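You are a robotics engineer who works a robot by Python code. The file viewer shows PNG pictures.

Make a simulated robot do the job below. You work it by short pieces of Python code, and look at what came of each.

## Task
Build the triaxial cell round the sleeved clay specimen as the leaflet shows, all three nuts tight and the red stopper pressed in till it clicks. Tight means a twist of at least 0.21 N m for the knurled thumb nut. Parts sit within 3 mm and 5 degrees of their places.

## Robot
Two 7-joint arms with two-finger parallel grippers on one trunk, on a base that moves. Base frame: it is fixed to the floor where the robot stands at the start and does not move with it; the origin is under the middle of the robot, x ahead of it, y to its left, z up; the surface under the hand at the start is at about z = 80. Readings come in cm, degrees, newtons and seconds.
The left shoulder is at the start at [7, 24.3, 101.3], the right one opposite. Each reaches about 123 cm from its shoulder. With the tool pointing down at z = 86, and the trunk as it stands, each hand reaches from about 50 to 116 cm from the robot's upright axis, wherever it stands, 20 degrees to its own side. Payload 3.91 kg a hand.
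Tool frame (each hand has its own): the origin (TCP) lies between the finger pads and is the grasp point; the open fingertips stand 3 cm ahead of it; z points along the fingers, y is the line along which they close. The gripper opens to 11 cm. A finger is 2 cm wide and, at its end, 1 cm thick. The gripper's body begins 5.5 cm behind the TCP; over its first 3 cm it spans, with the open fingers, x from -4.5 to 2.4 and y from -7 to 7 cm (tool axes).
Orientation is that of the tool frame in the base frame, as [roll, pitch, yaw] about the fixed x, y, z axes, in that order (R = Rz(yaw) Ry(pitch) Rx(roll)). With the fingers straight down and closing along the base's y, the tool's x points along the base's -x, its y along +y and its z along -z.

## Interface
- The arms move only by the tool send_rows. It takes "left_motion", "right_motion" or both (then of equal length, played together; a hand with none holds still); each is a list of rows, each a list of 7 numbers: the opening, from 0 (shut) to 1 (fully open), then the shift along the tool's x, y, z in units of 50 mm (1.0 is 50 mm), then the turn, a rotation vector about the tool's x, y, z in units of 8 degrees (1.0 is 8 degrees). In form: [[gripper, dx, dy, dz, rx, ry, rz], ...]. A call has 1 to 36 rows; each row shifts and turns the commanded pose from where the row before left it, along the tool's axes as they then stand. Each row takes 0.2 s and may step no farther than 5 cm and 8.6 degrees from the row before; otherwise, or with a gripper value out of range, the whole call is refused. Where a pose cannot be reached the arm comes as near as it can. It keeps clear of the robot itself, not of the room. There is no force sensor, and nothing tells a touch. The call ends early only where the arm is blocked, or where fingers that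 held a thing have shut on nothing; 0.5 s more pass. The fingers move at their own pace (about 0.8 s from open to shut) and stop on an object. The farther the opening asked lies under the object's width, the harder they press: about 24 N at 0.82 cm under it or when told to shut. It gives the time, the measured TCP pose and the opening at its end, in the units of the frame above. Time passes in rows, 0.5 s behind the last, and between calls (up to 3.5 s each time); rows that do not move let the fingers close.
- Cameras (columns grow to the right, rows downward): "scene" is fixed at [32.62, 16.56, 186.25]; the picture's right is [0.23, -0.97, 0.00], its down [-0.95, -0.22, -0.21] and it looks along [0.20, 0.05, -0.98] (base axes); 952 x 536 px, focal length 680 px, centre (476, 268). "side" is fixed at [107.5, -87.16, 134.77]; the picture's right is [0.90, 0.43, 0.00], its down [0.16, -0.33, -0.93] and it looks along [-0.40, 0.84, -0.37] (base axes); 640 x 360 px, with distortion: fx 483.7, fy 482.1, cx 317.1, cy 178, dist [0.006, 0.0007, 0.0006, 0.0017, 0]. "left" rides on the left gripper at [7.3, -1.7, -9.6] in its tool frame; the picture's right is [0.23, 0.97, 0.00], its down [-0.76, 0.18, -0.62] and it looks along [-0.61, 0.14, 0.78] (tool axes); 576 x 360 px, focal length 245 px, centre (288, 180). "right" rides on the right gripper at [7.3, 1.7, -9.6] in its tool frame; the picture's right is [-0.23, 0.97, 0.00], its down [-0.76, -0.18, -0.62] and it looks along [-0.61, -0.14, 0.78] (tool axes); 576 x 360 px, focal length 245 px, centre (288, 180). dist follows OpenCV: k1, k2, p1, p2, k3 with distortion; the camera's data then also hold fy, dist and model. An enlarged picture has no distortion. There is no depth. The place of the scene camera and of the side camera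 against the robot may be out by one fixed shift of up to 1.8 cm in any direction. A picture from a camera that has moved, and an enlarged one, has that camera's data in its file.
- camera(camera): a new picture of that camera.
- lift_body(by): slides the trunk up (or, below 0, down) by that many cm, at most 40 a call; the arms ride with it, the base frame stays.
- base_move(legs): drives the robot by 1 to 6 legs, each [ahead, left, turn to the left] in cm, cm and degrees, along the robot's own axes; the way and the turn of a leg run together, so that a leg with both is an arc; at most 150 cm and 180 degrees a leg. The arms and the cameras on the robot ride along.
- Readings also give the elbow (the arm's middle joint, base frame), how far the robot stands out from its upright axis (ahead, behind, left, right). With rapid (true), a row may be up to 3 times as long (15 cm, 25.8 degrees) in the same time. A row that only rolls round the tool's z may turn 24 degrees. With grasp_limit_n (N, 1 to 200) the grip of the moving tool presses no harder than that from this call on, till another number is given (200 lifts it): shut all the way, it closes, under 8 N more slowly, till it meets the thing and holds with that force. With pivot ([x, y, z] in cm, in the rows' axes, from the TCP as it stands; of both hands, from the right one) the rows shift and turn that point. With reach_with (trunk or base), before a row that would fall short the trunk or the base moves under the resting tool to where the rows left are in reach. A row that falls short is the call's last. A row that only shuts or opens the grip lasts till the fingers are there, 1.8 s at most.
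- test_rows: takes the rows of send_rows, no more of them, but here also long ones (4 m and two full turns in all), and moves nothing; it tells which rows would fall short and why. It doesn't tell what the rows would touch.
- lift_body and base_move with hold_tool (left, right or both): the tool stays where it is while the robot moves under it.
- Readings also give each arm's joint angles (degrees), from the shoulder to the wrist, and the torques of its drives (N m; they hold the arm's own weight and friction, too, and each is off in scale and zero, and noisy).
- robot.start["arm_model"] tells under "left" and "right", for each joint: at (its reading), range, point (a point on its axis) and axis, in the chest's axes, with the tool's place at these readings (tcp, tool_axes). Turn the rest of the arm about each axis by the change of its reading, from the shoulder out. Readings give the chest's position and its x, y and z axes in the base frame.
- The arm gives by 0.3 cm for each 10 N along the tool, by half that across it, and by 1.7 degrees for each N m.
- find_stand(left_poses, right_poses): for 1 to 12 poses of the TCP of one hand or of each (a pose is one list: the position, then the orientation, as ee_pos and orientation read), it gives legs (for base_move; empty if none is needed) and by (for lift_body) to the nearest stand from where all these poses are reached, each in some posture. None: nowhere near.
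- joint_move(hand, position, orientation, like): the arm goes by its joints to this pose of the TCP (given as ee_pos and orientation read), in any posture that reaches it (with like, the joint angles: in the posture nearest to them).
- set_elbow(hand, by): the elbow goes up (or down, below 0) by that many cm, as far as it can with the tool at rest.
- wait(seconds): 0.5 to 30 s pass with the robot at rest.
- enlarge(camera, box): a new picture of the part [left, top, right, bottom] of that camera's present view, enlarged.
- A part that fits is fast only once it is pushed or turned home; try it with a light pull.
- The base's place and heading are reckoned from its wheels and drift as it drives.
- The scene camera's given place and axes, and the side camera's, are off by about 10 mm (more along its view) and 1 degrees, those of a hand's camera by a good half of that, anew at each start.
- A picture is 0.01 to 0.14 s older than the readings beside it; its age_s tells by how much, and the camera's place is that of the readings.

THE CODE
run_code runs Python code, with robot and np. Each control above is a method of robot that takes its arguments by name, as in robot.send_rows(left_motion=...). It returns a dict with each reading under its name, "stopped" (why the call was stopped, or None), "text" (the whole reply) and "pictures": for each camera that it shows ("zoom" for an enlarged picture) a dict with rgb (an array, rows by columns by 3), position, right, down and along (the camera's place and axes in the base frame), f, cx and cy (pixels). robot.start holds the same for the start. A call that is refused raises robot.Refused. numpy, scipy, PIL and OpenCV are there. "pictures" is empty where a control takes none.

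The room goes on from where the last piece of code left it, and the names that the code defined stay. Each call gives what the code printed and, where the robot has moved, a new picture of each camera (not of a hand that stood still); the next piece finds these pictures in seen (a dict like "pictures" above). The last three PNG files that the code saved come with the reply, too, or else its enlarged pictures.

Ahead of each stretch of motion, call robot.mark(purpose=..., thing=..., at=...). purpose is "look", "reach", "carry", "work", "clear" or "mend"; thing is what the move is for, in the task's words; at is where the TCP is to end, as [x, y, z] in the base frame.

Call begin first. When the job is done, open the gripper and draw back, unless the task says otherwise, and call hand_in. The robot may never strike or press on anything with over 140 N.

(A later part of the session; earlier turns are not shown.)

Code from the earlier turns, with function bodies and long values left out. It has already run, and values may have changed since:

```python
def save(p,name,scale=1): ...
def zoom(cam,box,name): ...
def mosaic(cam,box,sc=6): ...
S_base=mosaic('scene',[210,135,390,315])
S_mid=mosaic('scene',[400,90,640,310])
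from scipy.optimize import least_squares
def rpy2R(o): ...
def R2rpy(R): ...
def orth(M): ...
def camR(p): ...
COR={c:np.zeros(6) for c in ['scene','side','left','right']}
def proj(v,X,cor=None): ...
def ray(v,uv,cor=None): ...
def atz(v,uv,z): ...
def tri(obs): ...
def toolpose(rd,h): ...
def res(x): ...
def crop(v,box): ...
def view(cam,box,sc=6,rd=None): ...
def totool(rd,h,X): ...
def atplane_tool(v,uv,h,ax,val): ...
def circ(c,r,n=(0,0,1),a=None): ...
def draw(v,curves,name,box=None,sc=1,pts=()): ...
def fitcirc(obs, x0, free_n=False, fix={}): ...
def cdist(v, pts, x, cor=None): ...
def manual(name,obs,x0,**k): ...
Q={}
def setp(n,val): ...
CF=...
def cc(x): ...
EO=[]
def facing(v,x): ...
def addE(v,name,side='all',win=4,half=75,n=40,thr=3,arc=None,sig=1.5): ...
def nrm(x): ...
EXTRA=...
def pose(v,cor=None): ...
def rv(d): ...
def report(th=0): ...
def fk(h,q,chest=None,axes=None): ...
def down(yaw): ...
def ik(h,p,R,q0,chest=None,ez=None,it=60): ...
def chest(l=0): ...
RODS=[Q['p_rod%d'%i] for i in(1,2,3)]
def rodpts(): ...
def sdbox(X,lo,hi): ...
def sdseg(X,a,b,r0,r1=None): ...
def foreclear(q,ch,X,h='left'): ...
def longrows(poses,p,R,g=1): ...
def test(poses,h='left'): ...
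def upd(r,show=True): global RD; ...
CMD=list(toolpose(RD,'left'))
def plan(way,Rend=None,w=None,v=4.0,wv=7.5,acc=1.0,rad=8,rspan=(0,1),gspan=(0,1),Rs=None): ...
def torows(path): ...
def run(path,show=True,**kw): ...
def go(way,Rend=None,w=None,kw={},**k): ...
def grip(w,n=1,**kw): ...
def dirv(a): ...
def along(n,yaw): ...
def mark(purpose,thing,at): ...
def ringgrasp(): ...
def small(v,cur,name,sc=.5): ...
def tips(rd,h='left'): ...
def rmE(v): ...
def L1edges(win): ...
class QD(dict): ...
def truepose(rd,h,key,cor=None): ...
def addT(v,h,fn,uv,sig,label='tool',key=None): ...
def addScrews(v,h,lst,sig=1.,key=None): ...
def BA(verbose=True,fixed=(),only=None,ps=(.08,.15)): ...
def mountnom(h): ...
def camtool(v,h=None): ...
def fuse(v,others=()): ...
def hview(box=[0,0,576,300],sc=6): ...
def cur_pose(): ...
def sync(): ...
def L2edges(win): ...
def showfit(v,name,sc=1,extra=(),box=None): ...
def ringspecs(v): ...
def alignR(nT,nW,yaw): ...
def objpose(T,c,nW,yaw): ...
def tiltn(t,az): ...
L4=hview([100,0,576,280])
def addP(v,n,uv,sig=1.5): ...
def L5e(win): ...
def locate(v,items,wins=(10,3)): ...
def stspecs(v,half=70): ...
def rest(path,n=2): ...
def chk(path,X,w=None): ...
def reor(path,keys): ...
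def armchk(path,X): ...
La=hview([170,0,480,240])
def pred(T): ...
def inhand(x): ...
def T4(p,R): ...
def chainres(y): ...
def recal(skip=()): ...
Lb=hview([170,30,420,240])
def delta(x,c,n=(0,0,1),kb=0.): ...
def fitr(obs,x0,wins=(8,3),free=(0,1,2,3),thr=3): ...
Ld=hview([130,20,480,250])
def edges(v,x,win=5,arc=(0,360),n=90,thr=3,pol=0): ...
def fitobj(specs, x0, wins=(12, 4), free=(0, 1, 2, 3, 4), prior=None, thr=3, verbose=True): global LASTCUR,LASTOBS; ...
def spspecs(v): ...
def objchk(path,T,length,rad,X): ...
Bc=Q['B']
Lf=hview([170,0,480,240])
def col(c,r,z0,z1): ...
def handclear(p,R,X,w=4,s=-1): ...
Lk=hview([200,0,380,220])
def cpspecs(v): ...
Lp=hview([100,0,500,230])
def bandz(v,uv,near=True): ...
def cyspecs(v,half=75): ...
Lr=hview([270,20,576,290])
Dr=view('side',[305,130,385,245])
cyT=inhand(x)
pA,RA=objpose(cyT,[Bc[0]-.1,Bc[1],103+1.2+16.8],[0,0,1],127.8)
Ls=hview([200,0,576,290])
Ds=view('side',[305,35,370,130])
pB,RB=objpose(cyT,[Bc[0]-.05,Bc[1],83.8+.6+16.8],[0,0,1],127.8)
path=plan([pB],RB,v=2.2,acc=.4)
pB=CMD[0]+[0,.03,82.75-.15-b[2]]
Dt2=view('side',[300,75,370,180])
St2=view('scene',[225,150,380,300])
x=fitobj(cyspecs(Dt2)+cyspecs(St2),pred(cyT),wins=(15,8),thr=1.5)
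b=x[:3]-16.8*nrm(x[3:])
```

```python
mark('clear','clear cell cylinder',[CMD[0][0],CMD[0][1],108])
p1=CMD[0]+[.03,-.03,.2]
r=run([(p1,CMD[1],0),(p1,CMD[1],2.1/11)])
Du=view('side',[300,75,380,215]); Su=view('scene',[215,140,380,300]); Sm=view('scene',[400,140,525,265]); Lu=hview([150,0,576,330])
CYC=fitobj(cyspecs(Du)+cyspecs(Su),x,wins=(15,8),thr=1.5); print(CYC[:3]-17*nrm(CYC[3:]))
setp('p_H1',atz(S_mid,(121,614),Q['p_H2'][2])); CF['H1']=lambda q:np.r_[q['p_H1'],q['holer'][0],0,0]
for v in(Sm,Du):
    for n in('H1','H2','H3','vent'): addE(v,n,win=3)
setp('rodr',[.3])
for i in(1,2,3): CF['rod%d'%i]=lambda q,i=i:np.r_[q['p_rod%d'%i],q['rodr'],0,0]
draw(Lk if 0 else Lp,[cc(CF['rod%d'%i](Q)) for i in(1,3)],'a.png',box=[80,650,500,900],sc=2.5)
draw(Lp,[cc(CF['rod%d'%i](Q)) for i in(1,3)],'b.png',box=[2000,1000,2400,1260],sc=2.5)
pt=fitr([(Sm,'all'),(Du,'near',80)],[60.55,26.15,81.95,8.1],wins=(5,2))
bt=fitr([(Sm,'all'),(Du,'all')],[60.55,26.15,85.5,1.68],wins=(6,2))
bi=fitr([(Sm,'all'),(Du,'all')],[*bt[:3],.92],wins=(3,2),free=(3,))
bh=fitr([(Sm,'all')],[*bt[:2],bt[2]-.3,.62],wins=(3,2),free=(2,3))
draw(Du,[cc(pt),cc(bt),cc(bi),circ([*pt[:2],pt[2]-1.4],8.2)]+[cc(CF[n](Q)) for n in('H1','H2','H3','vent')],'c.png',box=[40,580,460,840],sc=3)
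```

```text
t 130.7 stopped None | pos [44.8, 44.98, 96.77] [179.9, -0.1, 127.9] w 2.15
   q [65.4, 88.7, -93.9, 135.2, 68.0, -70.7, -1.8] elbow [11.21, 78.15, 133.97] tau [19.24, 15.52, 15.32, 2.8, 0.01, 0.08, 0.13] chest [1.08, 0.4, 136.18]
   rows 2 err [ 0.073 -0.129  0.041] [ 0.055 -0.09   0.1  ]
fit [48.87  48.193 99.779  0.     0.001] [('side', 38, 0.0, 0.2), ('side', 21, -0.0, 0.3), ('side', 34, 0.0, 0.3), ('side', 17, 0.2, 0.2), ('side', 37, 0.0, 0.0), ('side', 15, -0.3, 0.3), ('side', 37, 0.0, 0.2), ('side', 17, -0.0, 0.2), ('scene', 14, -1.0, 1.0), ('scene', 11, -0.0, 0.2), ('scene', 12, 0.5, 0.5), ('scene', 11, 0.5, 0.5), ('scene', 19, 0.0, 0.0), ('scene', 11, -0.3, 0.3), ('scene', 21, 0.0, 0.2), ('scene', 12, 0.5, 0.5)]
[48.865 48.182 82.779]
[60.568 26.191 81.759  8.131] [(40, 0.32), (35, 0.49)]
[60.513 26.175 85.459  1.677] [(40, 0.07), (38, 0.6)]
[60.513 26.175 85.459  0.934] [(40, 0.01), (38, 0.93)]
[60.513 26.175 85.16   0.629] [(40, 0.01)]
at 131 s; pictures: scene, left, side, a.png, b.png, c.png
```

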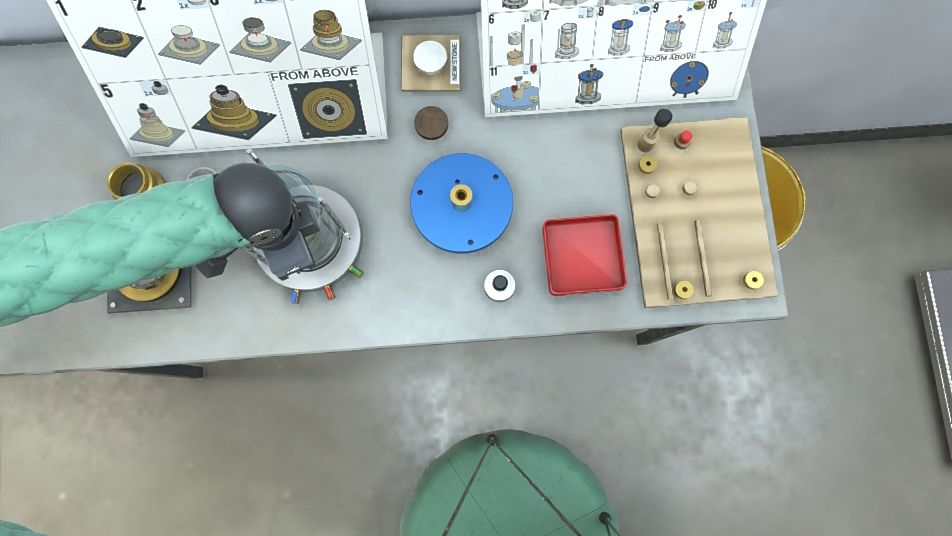

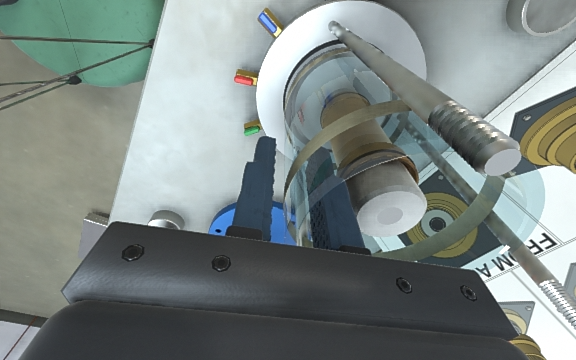

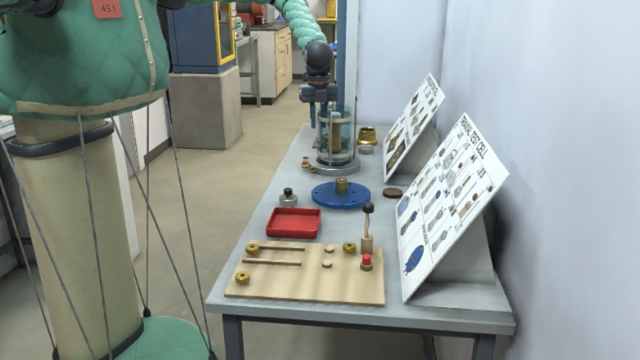

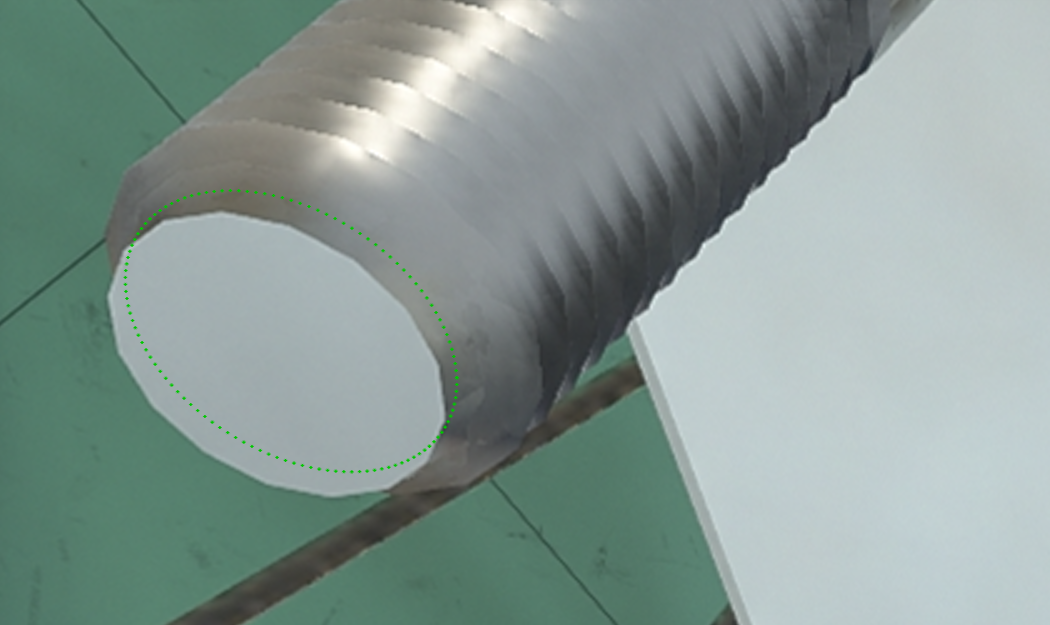

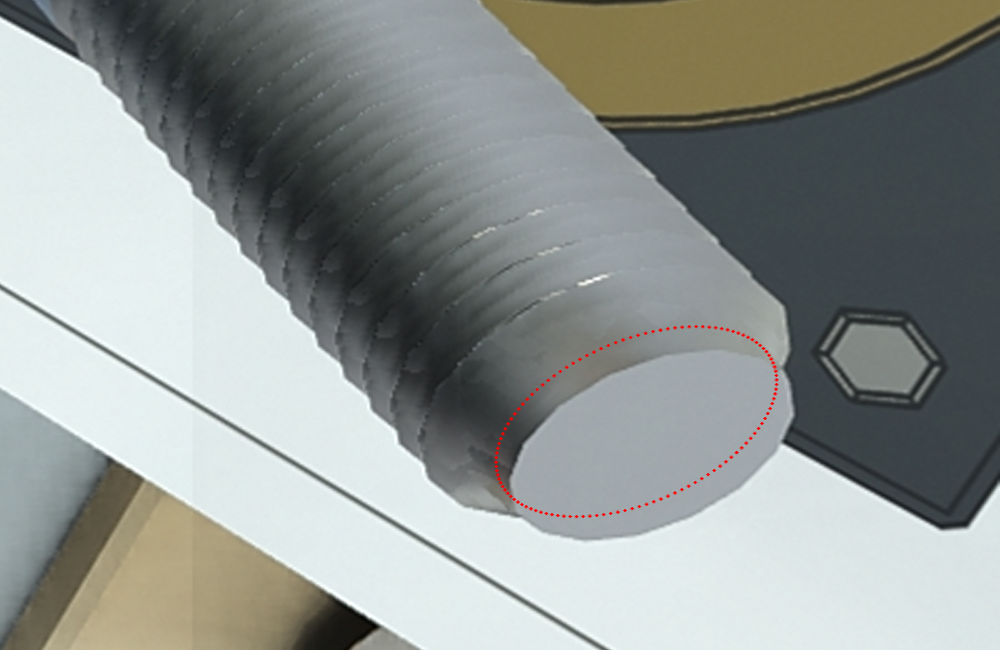

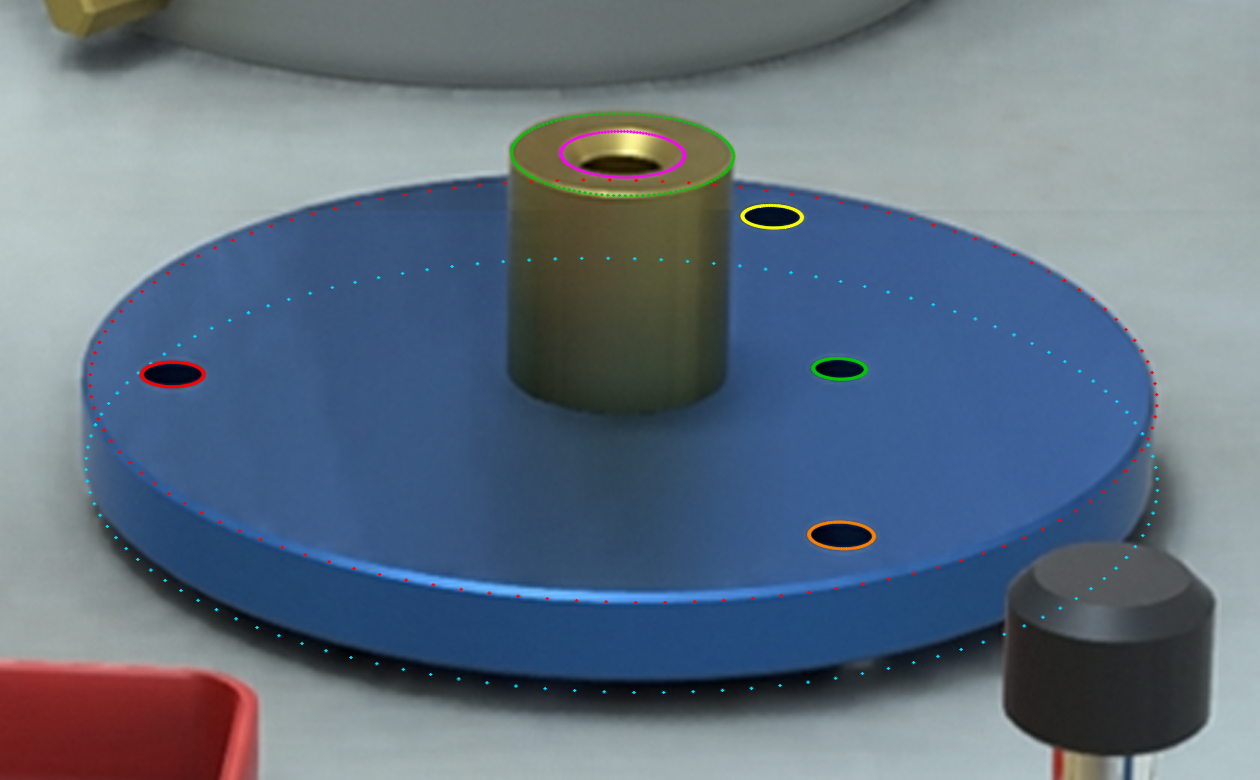

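```python
keep={'v0','r0','v1','v2','v5','v6','v8',La['key'],Ld['key'],Lf['key'],Lp['key'],Lb['key']}
EO[:]=[e for e in EO if e[0].get('key') in keep or e[0].get('key') is None]
OLD={k:COR.pop(k) for k in list(COR) if k[0]=='v' and k not in keep}
for v,ids in((La,(1,)),(Lp,(1,3)),(L4,(3,))):
    for i in ids: addE(v,'rod%d'%i,win=14 if v is not L4 else 5,sig=2,thr=1.5)
for i in(1,2,3): addE(S_base,'rod%d'%i,win=2,n=20)
EXTRA.append(lambda q:np.array([q['p_H1'][2]-q['p_H2'][2]])/.02)
BA(False,ps=(.05,.1))
EO[:]=[e for e in EO if not(e[2].startswith('rod') and e[0]['cam']=='left')]
for v,ids in((La,(1,)),(Lp,(1,3)),(L4,(3,))):
    for i in ids: addE(v,'rod%d'%i,win=3,sig=2,thr=1.5)
BA(['B','p_rod1','p_rod2','p_rod3','rodr','p_H1','p_H2','p_H3','p_vent','holer','nutA','nutB','nutC','p_stop','p_ram'],ps=(.05,.1)); report(1.3)
def pattern(Ps):
    f=lambda y:np.concatenate([y[:2]+y[2]*dirv(y[3]+k*y[4])[:2]-p[:2] for k,p in zip((0,-1,1),Ps)])
    s=least_squares(f,[*np.mean(Ps,0)[:2],6.8,np.degrees(np.arctan2(*(Ps[0]-np.mean(Ps,0))[1::-1])),115]); print(s.x,np.abs(s.fun).max()); return s.x
RP=pattern([Q['p_rod%d'%i] for i in(1,2,3)]); HP=pattern([Q['p_H3'],Q['p_H1'],Q['p_H2']])
RODS=[Q['p_rod%d'%i] for i in(1,2,3)]; Bc=Q['B']
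CYL=np.concatenate([circ([*Bc,z],5.19) for z in(99.4,98,96,94,92,90)])
yawP=HP[3]%360-180
Rg=down(yawP); pg=np.r_[HP[:2],Q['p_H1'][2]+3.5]+[-.12,.05,0]
path=plan([(CMD[0][0],CMD[0][1],111),(pg[0],pg[1],107),pg],Rg,5.6,rad=[4,9],acc=.6,v=3.2,gspan=(.3,1),wv=5)
path=reor(path,[(11,CMD[1]),(-6,Rg)])
print(len(path),chk(path,rodpts()),chk(path,CYL),armchk(path,rodpts()),np.abs(np.array(torows(path))[:,4:]).max())
```

```text
BA 5.4 s cost 137.76996197477985
scene [-0.128  1.859 -0.106 -0.742 -0.23  -1.34 ]
side [-0.673  0.2    0.529  0.041  0.301  0.128]
left [-0.255 -0.367 -0.749  0.212  0.154  0.37 ]
right [-0.288  0.401  1.281  0.185  0.214 -0.256]
v1 [ 0.008 -0.059  0.071  0.039  0.026 -0.055]
v0 [-0.048  0.033 -0.013  0.022 -0.056  0.017]
r0 [-0.022 -0.022  0.058 -0.007 -0.002  0.057]
v2 [ 0.019  0.054 -0.036  0.028 -0.014 -0.021]
v5 [ 0.01  -0.037  0.029 -0.013  0.008  0.001]
v6 [-0.014 -0.075  0.002  0.008 -0.029 -0.012]
v8 [ 0.033  0.018  0.03  -0.011  0.046  0.019]
v11 [ 0.003  0.009  0.032 -0.031 -0.002 -0.041]
v12 [-0.007 -0.002 -0.012 -0.004  0.003  0.   ]
v15 [-0.02   0.02  -0.067  0.027  0.032  0.02 ]
v17 [ 0.016  0.026 -0.075  0.022 -0.01  -0.   ]
v31 [ 0.018  0.012 -0.026 -0.03  -0.037  0.003]
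B [48.821 48.257]
nutA [73.862 -1.209 82.576]
nutB [ 55.279 -10.749  82.57 ]
nutC [ 59.485 -20.915  82.577]
p_stop [79.452 -5.965 83.9  ]
p_ram [77.532 -0.301 92.68 ]
p_rod1 [ 54.204  52.44  103.005]
p_rod2 [ 50.337  41.639 103.006]
p_rod3 [ 42.782  51.389 103.007]
p_H2 [65.814 21.933 81.906]
p_H3 [54.412 23.143 81.905]
p_vent [63.541 27.684 81.906]
holer [0.474 0.403]
p_H1 [60.324 32.967 81.909]
rodr [0.301]
E side None ringob 28 0.26 1.31
E side None ringib 36 0.7 2.11
E left v1 ringo 13 0.87 1.86
E left v1 ringib 12 -1.48 2.46
E left v2 ringib 17 -1.71 2.99
E left v11 pedtop 35 0.81 1.38
P left v1 tool [-5.8 -1.3]
[ 48.828  48.272   6.802  37.777 114.956] 0.0009585135410432599
[  60.498   26.171    6.799 -153.55   114.981] 9.509115355399445e-05
25 (1.34, 'box') (0.53, 'fing') (np.float64(1.9), array([ 64.,  57., -96., 117.,  64., -73., -88.])) 0.8948585336368632
at 131 s; pictures: none, as the robot has not moved
```

```python
pg=np.r_[HP[:2],Q['p_H1'][2]+3.8]+[-.1,.05,0]
path=plan([(CMD[0][0],CMD[0][1],111),(pg[0],pg[1],107),pg],Rg,5.6,rad=[4,9],acc=.5,v=3.2,gspan=(.3,1),wv=5)
path=reor(path,[(11,CMD[1]),(-6,Rg)])
print(chk(path,rodpts()),armchk(path,rodpts()))
mark('reach','blue top plate',pg)
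r=run(rest(path,2))
Lv=hview([60,0,520,260]); Dv=view('side',[300,125,380,215])
print(cur_pose()[0]-CMD[0])
locate(Lv,[('H1',(0,355)),('H2',(0,355)),('vent',(0,355))],wins=(16,4))
p,R=cur_pose(); print(p-CMD[0],(np.r_[HP[:2],81.906]-p)@R)
small(Lv,[cc(CF[n](Q)) for n in('H1','H2','vent')]+[circ([*HP[:2],81.906],8.1),circ([*HP[:2],85.5],1.677),circ([*HP[:2],85.5],.934)],'a.png'); save(Dv,'b.png',2)
```

```text
(1.34, 'box') (np.float64(2.1), array([ 64.,  57., -96., 117.,  64., -73., -88.]))
t 136.3 stopped None | pos [60.59, 26.19, 85.9] [179.9, -0.3, 26.6] w 5.56
   q [64.8, 56.5, -96.3, 116.8, 63.5, -72.4, -88.2] elbow [36.36, 67.19, 121.95] tau [37.74, 10.51, 17.46, 3.97, 0.11, 0.14, 0.14] chest [1.3, 0.22, 136.26]
   rows 28 err [ 0.192 -0.031  0.191] [ 0.045 -0.313  0.15 ]
[ 0.153 -0.13   0.164]
locate [ 0.029 -0.079 -0.037 -0.028 -0.045 -0.049] [('H1', 40, 0.8), ('H2', 40, 0.5), ('vent', 40, 1.1)]
[ 0.182 -0.209  0.127] [-0.022 -0.188  3.929]
at 136 s; pictures: scene, left, side, a.png, b.png
```

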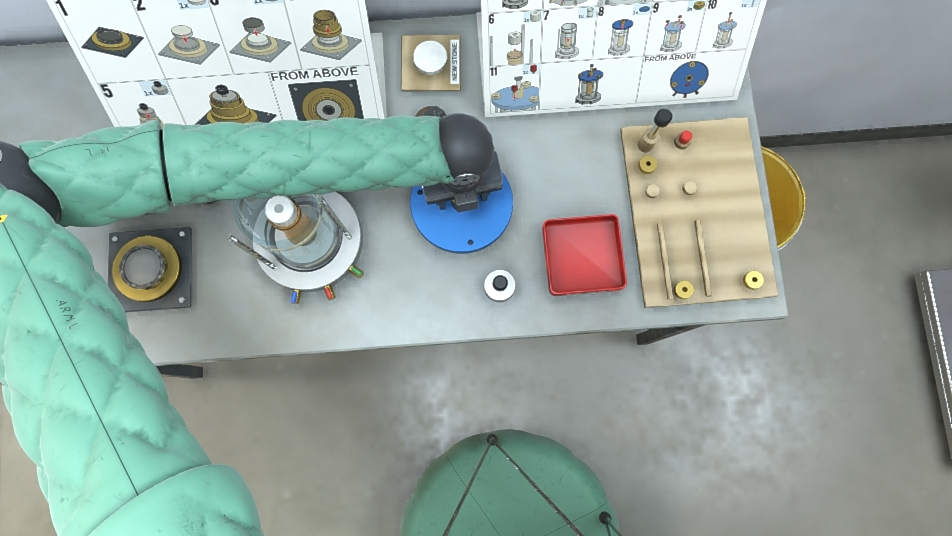

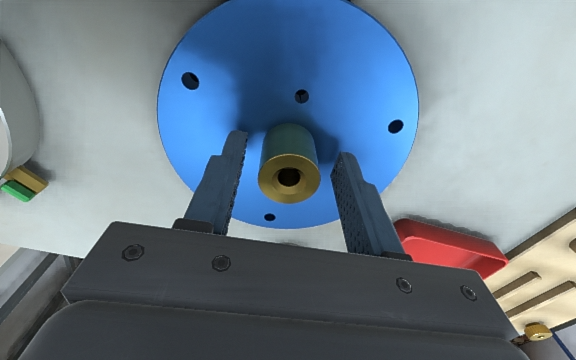

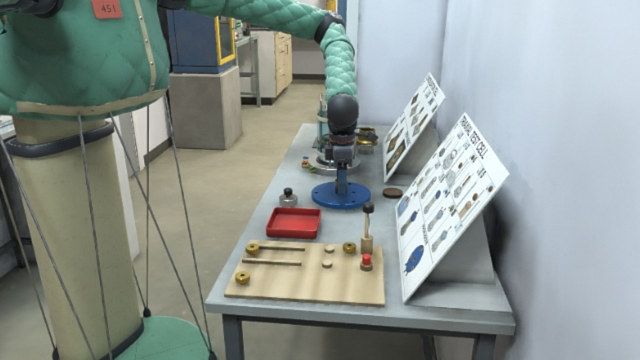

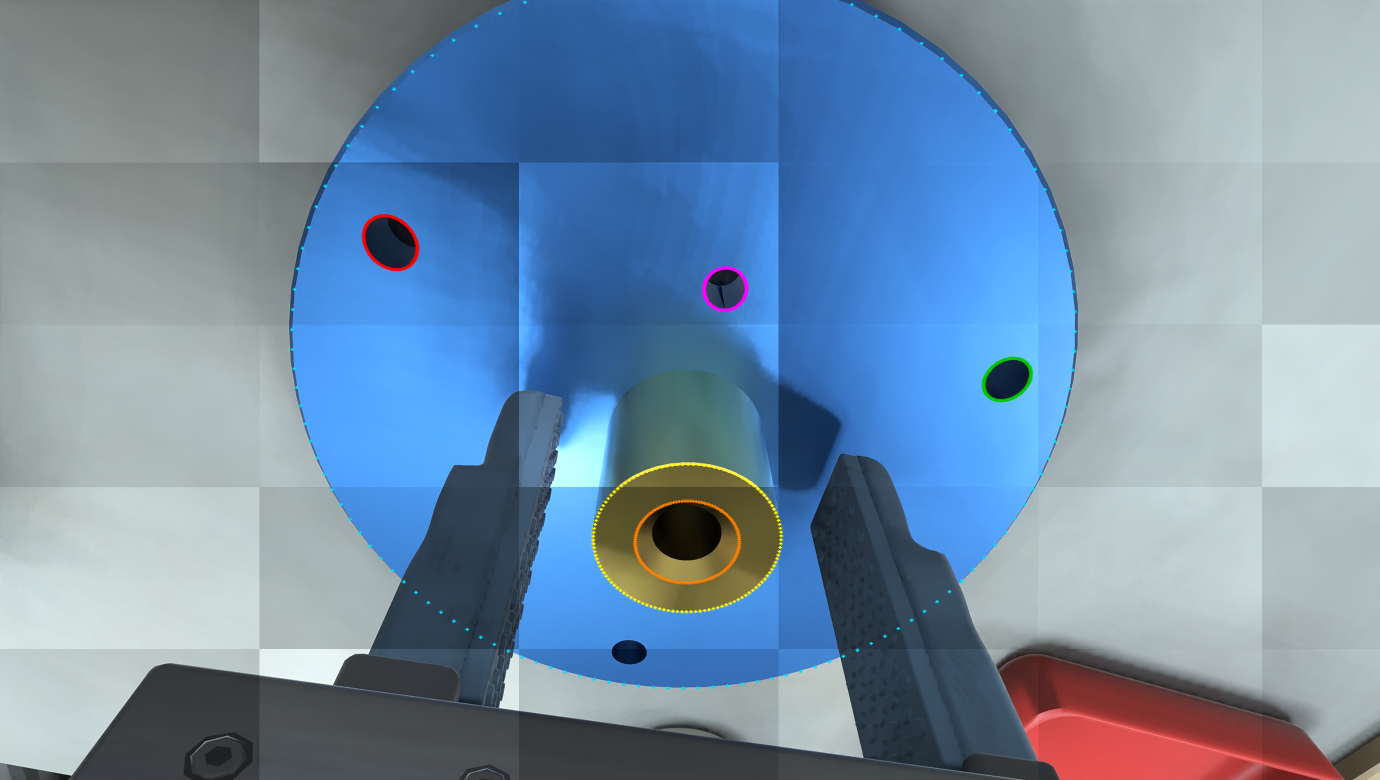

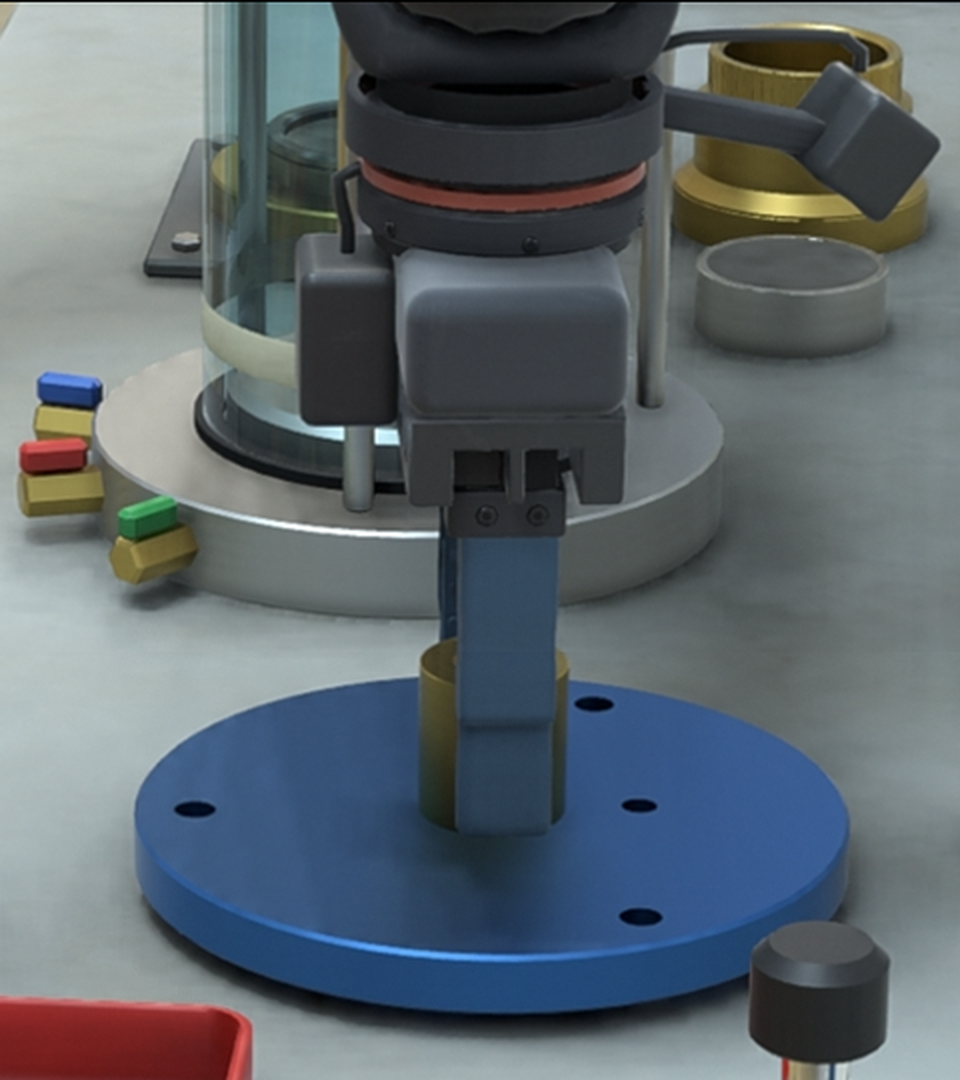

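```python
def plR(y):
    n=nrm(y[3:5]); u=dirv(y[5]); u=u-n*(u@n); u/=np.linalg.norm(u); return np.stack([u,np.cross(n,u),n],1)
PLF={'h1':(6.8*dirv(0),.474),'h2':(6.8*dirv(-115),.474),'h3':(6.8*dirv(115),.474),'vent':(3.4*dirv(180),.402),'rim':(np.zeros(3),8.1),'bush':(np.array([0,0,3.6]),1.677),'rimo':(np.array([0,0,-.1]),8.19),'bot':(np.array([0,0,-1.38]),8.19)}
def plc(y,k): return np.r_[y[:3]+plR(y)@PLF[k][0],PLF[k][1],y[3:5]]
def fitplate(specs,y0,wins=(14,6,3),free=range(6),thr=2):
    global LASTOBS,LASTCUR
    y=np.array(y0,float); free=list(free)
    for win in wins:
        obs=[]
        for v,k,side,pol in specs:
            c=plc(y,k); a=facing(v,c); arc={'all':(0,355),'near':(a-70,a+70),'far':(a+110,a+250)}[side] if isinstance(side,str) else side
            pts=edges(v,c,win if v['cam']=='left' else max(2,int(win*.4)),arc,40,thr,pol)
            if len(pts)>5: obs.append((v,pts,k))
        def res(z):
            w=y.copy(); w[free]=z; return np.concatenate([cdist(v,pts,plc(w,k)) for v,pts,k in obs])
        s=least_squares(res,y[free],loss='soft_l1',x_scale='jac'); s=least_squares(res,s.x,loss='cauchy',f_scale=1.5,x_scale='jac'); y[free]=s.x
    print('plate',y,[(v['cam'],k,len(pts),round(float(np.median(cdist(v,pts,plc(y,k)))),1),round(float(np.median(np.abs(cdist(v,pts,plc(y,k))))),1)) for v,pts,k in obs])
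    LASTOBS=obs; LASTCUR=[cc(plc(y,k)) for k in PLF]; return y
def plspecs(v): return [(v,k,'all',1) for k in('h1','h2','h3','vent')]+[(v,'bush','all',0)]
def plT(y):
    p,R=cur_pose(); T=((y[:3]-p)@R,R.T@plR(y)); print('plate in hand',T[0],R2rpy(T[1])); return T
def plpred(T):
    p,R=cur_pose(); M=R@T[1]; return np.r_[p+R@T[0],M[0,2]/M[2,2],M[1,2]/M[2,2],np.degrees(np.arctan2(M[1,0],M[0,0]))]
y=fitplate(plspecs(Lv),[*HP[:2],81.906,0,0,HP[3]]); PT_=plT(y)
p1=CMD[0]+CMD[1][:,1]*PT_[0][1]*.7
r=run([(p1,CMD[1],4.4/11),(p1,CMD[1],0)],grasp_limit_n=200)
mark('carry','blue top plate',[*RP[:2],105.1])
r=go([CMD[0]+[0,0,2]],acc=.3)
Lw=hview([140,0,440,240]); print(cur_pose()[0]-CMD[0])
PT_[0][1]=0
y=fitplate(plspecs(Lw),plpred(PT_),wins=(20,8,3)); PT_=plT(y); showfit(Lw,'a.png',.6)
```

```text
plate [  60.495   26.172   81.9     -0.003    0.    -153.517] [('left', 'h1', 40, 0.2, 0.2), ('left', 'h2', 40, 0.8, 0.8), ('left', 'h3', 40, 0.6, 0.6), ('left', 'vent', 40, 1.1, 1.1), ('left', 'bush', 37, -0.7, 0.9)]
plate in hand [-0.024 -0.191  3.935] [ 179.937    0.144 -179.922]
t 137.2 stopped None | pos [60.37, 26.2, 85.79] [180.0, 0.0, 26.4] w 3.37
   q [64.8, 56.6, -96.3, 116.8, 63.7, -72.4, -88.4] elbow [36.62, 67.58, 121.83] tau [36.92, 8.37, 16.81, 4.08, 0.05, 0.26, 0.19] chest [1.27, 0.22, 136.27]
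   rows 2 err [ 0.031 -0.141  0.081] [-0.    0.   -0.05]
t 138.8 stopped None | pos [60.57, 26.17, 87.8] [179.7, 0.0, 26.6] w 3.37
   q [65.7, 57.4, -95.5, 118.3, 64.8, -73.7, -88.3] elbow [36.23, 67.87, 122.65] tau [42.75, 9.69, 22.31, 6.49, 0.03, 0.11, 0.3] chest [1.44, 0.21, 136.26]
   rows 6 err [ 0.231 -0.171  0.091] [-0.268 -0.134  0.15 ]
[ 0.224 -0.18   0.121]
plate [  60.577   26.154   83.826   -0.003    0.002 -153.51 ] [('left', 'h1', 40, 0.3, 0.3), ('left', 'h2', 40, 0.9, 0.9), ('left', 'h3', 40, 0.5, 0.6), ('left', 'vent', 40, 1.1, 1.1), ('left', 'bush', 39, -0.7, 0.9)]
plate in hand [ 0.011 -0.001  4.004] [ 179.976   -0.135 -179.927]
at 139 s; pictures: scene, left, side, a.png
```

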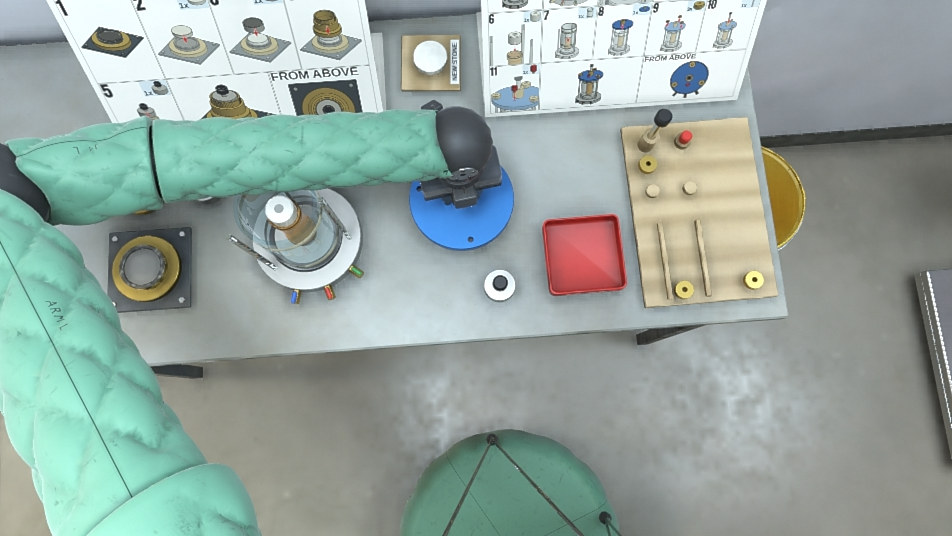

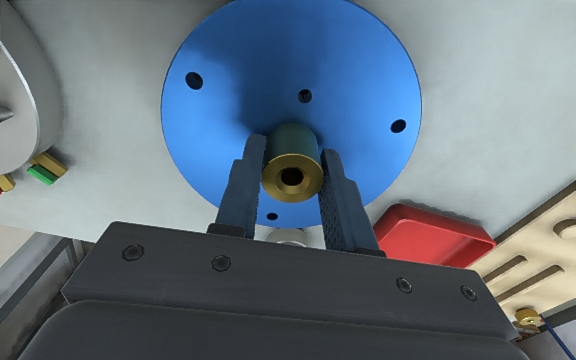

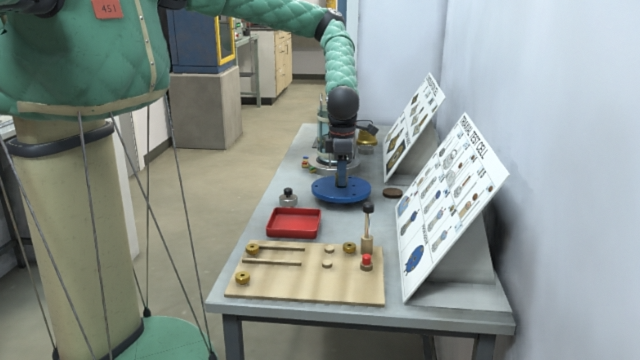

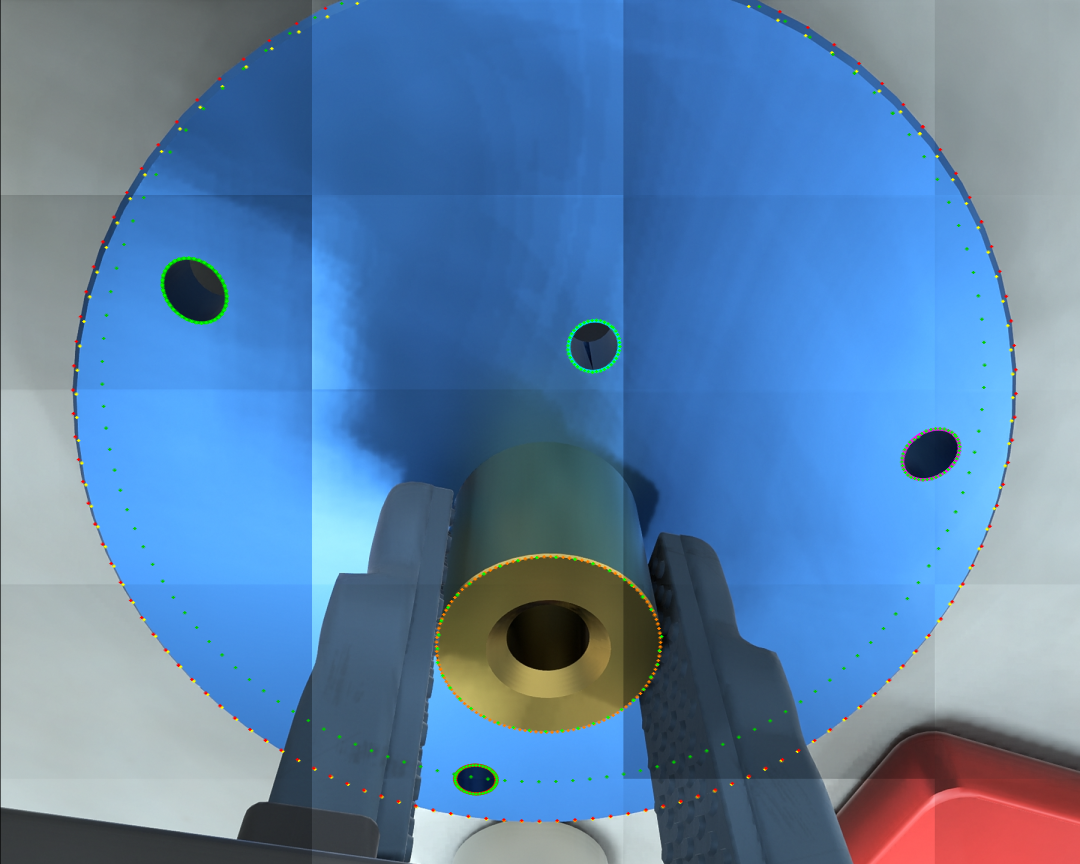

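```python
def plpose(T,y):
    R=plR(y)@T[1].T; return y[:3]-R@T[0],R
pB,RB=plpose(PT_,np.array([RP[0]-.08,RP[1]+.03,105.0,0,0,RP[3]]))
path=plan([CMD[0]*[1,1,0]+[0,0,112],(pB[0],pB[1],112),pB],RB,rad=[8,2.5],acc=.4,v=2.4,wv=6.8,Rs=[down(122)],rspan=(0,.97))
print(len(path),min(np.min(np.maximum(np.linalg.norm(np.array(RODS)[:,:2]-p[:2],axis=1)-8.6,p[2]-5.9-103)) for p,R,g in path if np.linalg.norm(p[:2]-RP[:2])>1),chk(path,rodpts(),3.4))
r=run(rest(path,2))
def platelook():
    global Lx,Dx,Sx
    Lx=hview([140,0,440,240]); Dx=view('side',[300,75,370,130]); Sx=view('scene',[190,125,350,280])
    print(cur_pose()[0]-CMD[0])
    y=fitplate(plspecs(Lx),plpred(PT_),wins=(20,8,3)); plT(y); return y
y=platelook()
rc=[cc(CF['rod%d'%i](Q)) for i in(1,2,3)]
showfit(Lx,'a.png',.6,rc); showfit(Dx,'b.png',2.5,rc); showfit(Sx,'c.png',1.3,rc)
```

```text
34 2.813172076827783 (4.37, 'fing')
t 146.2 stopped None | pos [48.79, 48.32, 108.9] [-179.9, 0.3, -142.3] w 3.38
   q [66.4, 92.2, -77.5, 133.9, 82.3, -81.0, 80.1] elbow [9.01, 78.34, 136.83] tau [23.22, 15.89, 21.6, -0.11, -0.14, 0.01, 0.17] chest [1.17, 0.32, 136.19]
   rows 36 err [ 0.04   0.017 -0.104] [ 0.003 -0.206 -0.151]
[ 0.093  0.04  -0.082]
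plate [ 48.849  48.334 104.692  -0.002   0.001  37.412] [('left', 'h1', 40, 0.4, 0.4), ('left', 'h2', 36, 0.6, 0.7), ('left', 'h3', 40, 0.7, 0.7), ('left', 'vent', 40, 1.1, 1.1), ('left', 'bush', 30, -0.6, 0.6)]
plate in hand [ 0.02  -0.003  4.23 ] [ 179.982   -0.193 -179.658]
at 146 s; pictures: scene, left, side, a.png, b.png, c.png
```

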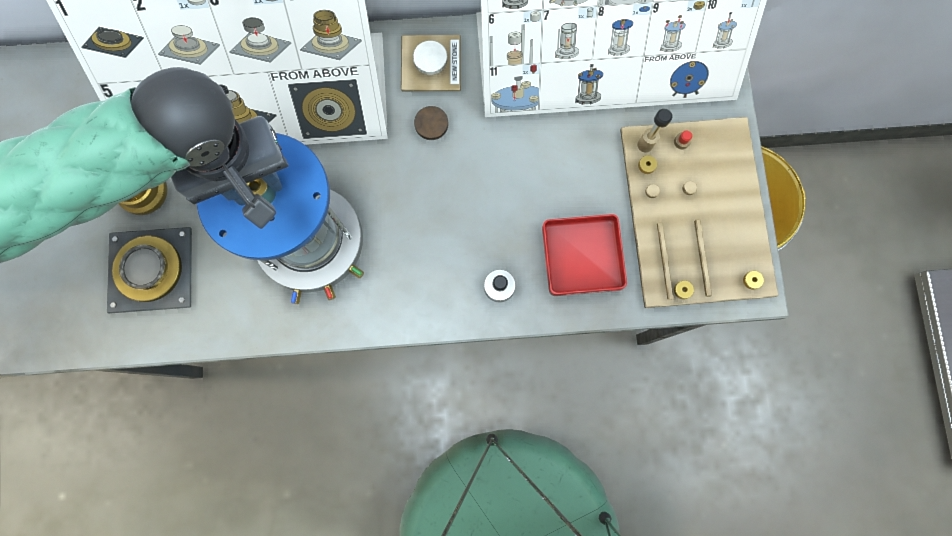

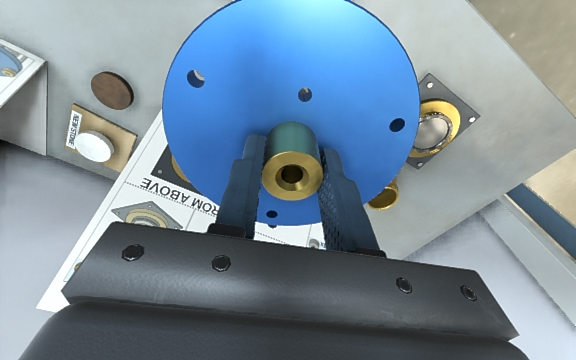

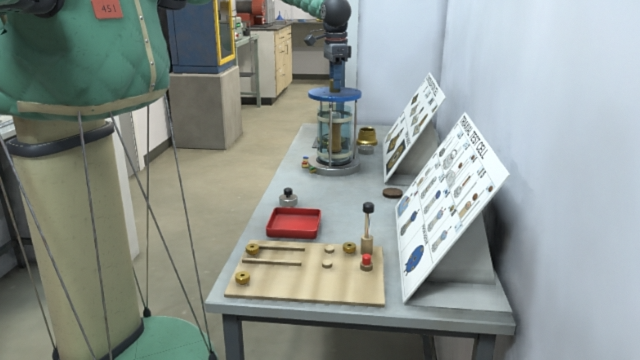

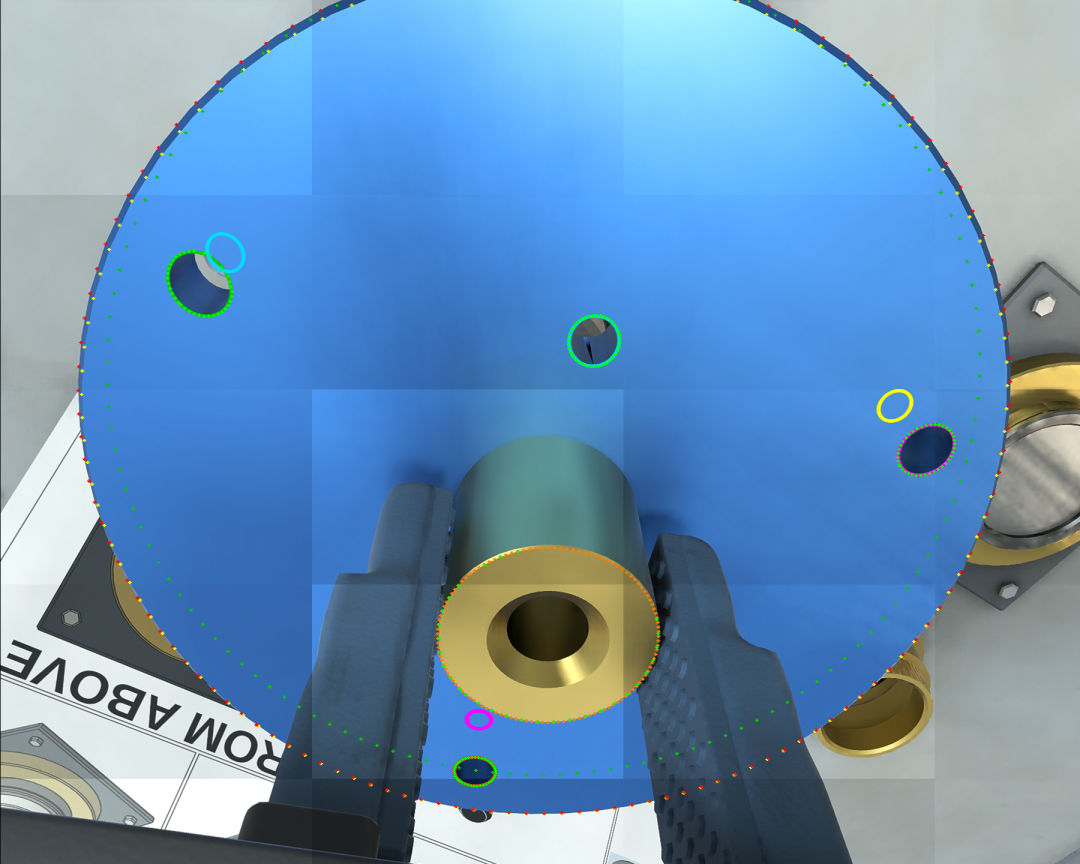

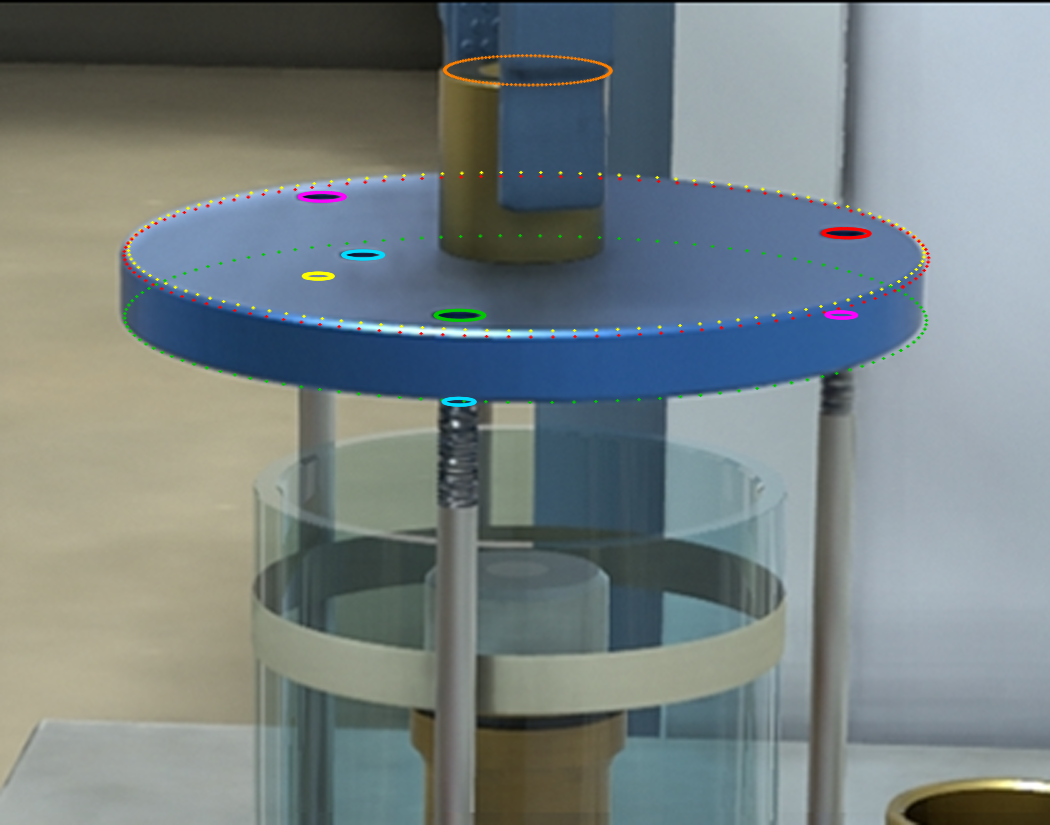

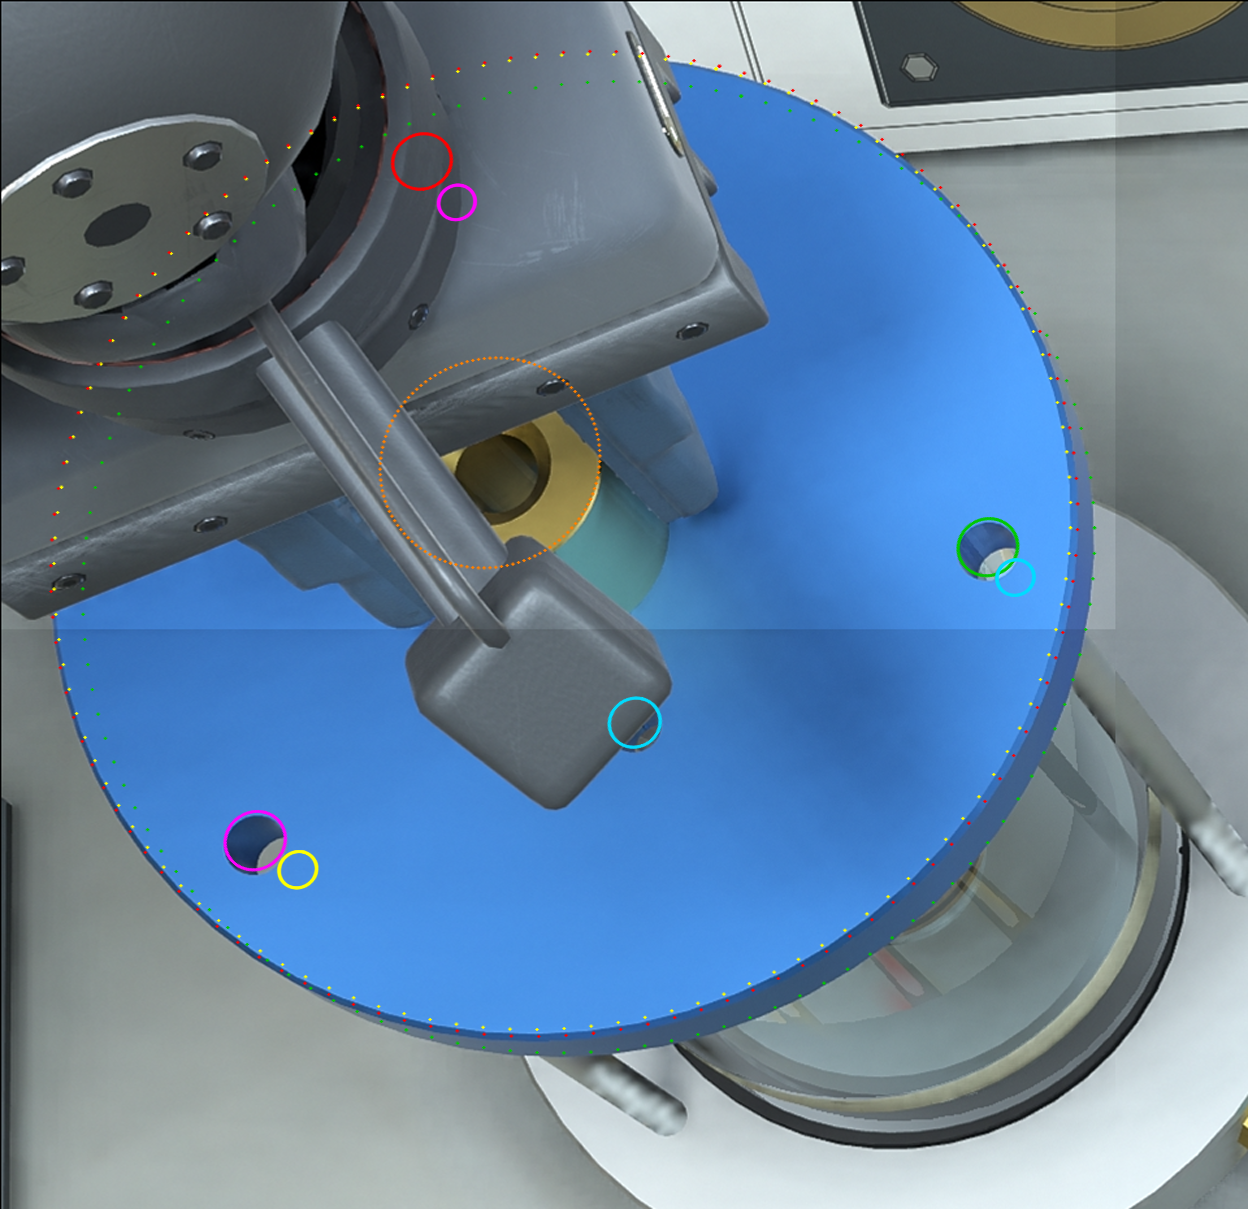

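```python
PT_=plT(y)
def fixedplate(y): return fitplate([(Sx,'h2','all',0),(Sx,'h3','all',0),(Sx,'bot','near',0),(Sx,'rimo',(-10,20),0),(Dx,'h1','all',1),(Dx,'h2','all',1),(Dx,'h3','all',1),(Dx,'vent','all',1),(Dx,'bot','near',0)],y,wins=(15,6))
yf=fixedplate(y)
print([plc(yf,'h%d'%i)[:2]-Q['p_rod%d'%i][:2] for i in(1,2,3)])
def pldelta(yf,yt,kb=0):
    E=plR(yt)@plR(yf).T; return yt[:3]+E@(CMD[0]-yf[:3]),E@CMD[1]
pB,RB=pldelta(yf,np.array([*RP[:2],103.6,0,0,RP[3]]))
assert np.linalg.norm((pB-CMD[0])[:2])<.2
path=[(np.r_[pB[:2],CMD[0][2]-.05],RB,0),(np.r_[pB[:2],CMD[0][2]-.15],RB,0)]+[(np.r_[pB[:2],z],RB,0) for z in np.linspace(CMD[0][2]-.15,pB[2],6)[1:]]
r=run(path)
y=platelook(); yf=fixedplate(y); print([plc(yf,'h%d'%i)[:2]-Q['p_rod%d'%i][:2] for i in(1,2,3)])
showfit(Dx,'b.png',2.5); showfit(Sx,'c.png',1.1)
```

```text
plate in hand [ 0.02  -0.003  4.23 ] [ 179.982   -0.193 -179.658]
plate [ 48.78   48.319 104.689  -0.002   0.002  37.456] [('scene', 'h2', 40, 0.1, 0.2), ('scene', 'h3', 40, 0.3, 0.3), ('scene', 'bot', 39, -0.5, 0.5), ('scene', 'rimo', 25, -0.2, 0.3), ('side', 'h1', 40, -0.0, 0.2), ('side', 'h2', 40, -0.1, 0.1), ('side', 'h3', 40, -0.0, 0.0), ('side', 'vent', 40, -0.0, 0.1), ('side', 'bot', 39, -0.1, 0.1)]
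[array([-0.026,  0.014]), array([-0.09 ,  0.041]), array([-0.031,  0.075])]
t 147.9 stopped None | pos [48.82, 48.18, 107.8] [-179.8, 0.1, -141.8] w 3.38
   q [65.6, 91.9, -78.0, 133.8, 81.4, -80.2, 80.9] elbow [9.04, 78.19, 136.08] tau [22.52, 16.4, 21.07, 1.35, 0.12, 0.13, 0.17] chest [1.18, 0.34, 136.19]
   rows 7 err [ 0.015 -0.067 -0.115] [-0.318 -0.206  0.028]
[ 0.032 -0.04  -0.034]
plate [ 48.833  48.187 103.616  -0.      0.003  37.84 ] [('left', 'h1', 40, 0.3, 0.3), ('left', 'h2', 36, 0.2, 0.6), ('left', 'h3', 40, 0.4, 0.5), ('left', 'vent', 40, 1.1, 1.1), ('left', 'bush', 30, -0.8, 0.8)]
plate in hand [ 0.022 -0.003  4.265] [ 179.996   -0.211 -179.563]
plate [ 48.783  48.154 103.689   0.002   0.004  37.824] [('scene', 'h2', 39, -0.2, 0.4), ('scene', 'h3', 40, -0.1, 0.3), ('scene', 'bot', 39, -0.2, 0.2), ('scene', 'rimo', 26, -0.0, 0.1), ('side', 'h2', 40, -0.1, 0.3), ('side', 'h3', 40, -0.0, 0.1), ('side', 'vent', 40, -0.1, 0.2), ('side', 'bot', 30, -0.2, 0.3)]
[array([-0.05 , -0.117]), array([-0.045, -0.115]), array([-0.049, -0.13 ])]
at 148 s; pictures: scene, left, side, b.png, c.png
```

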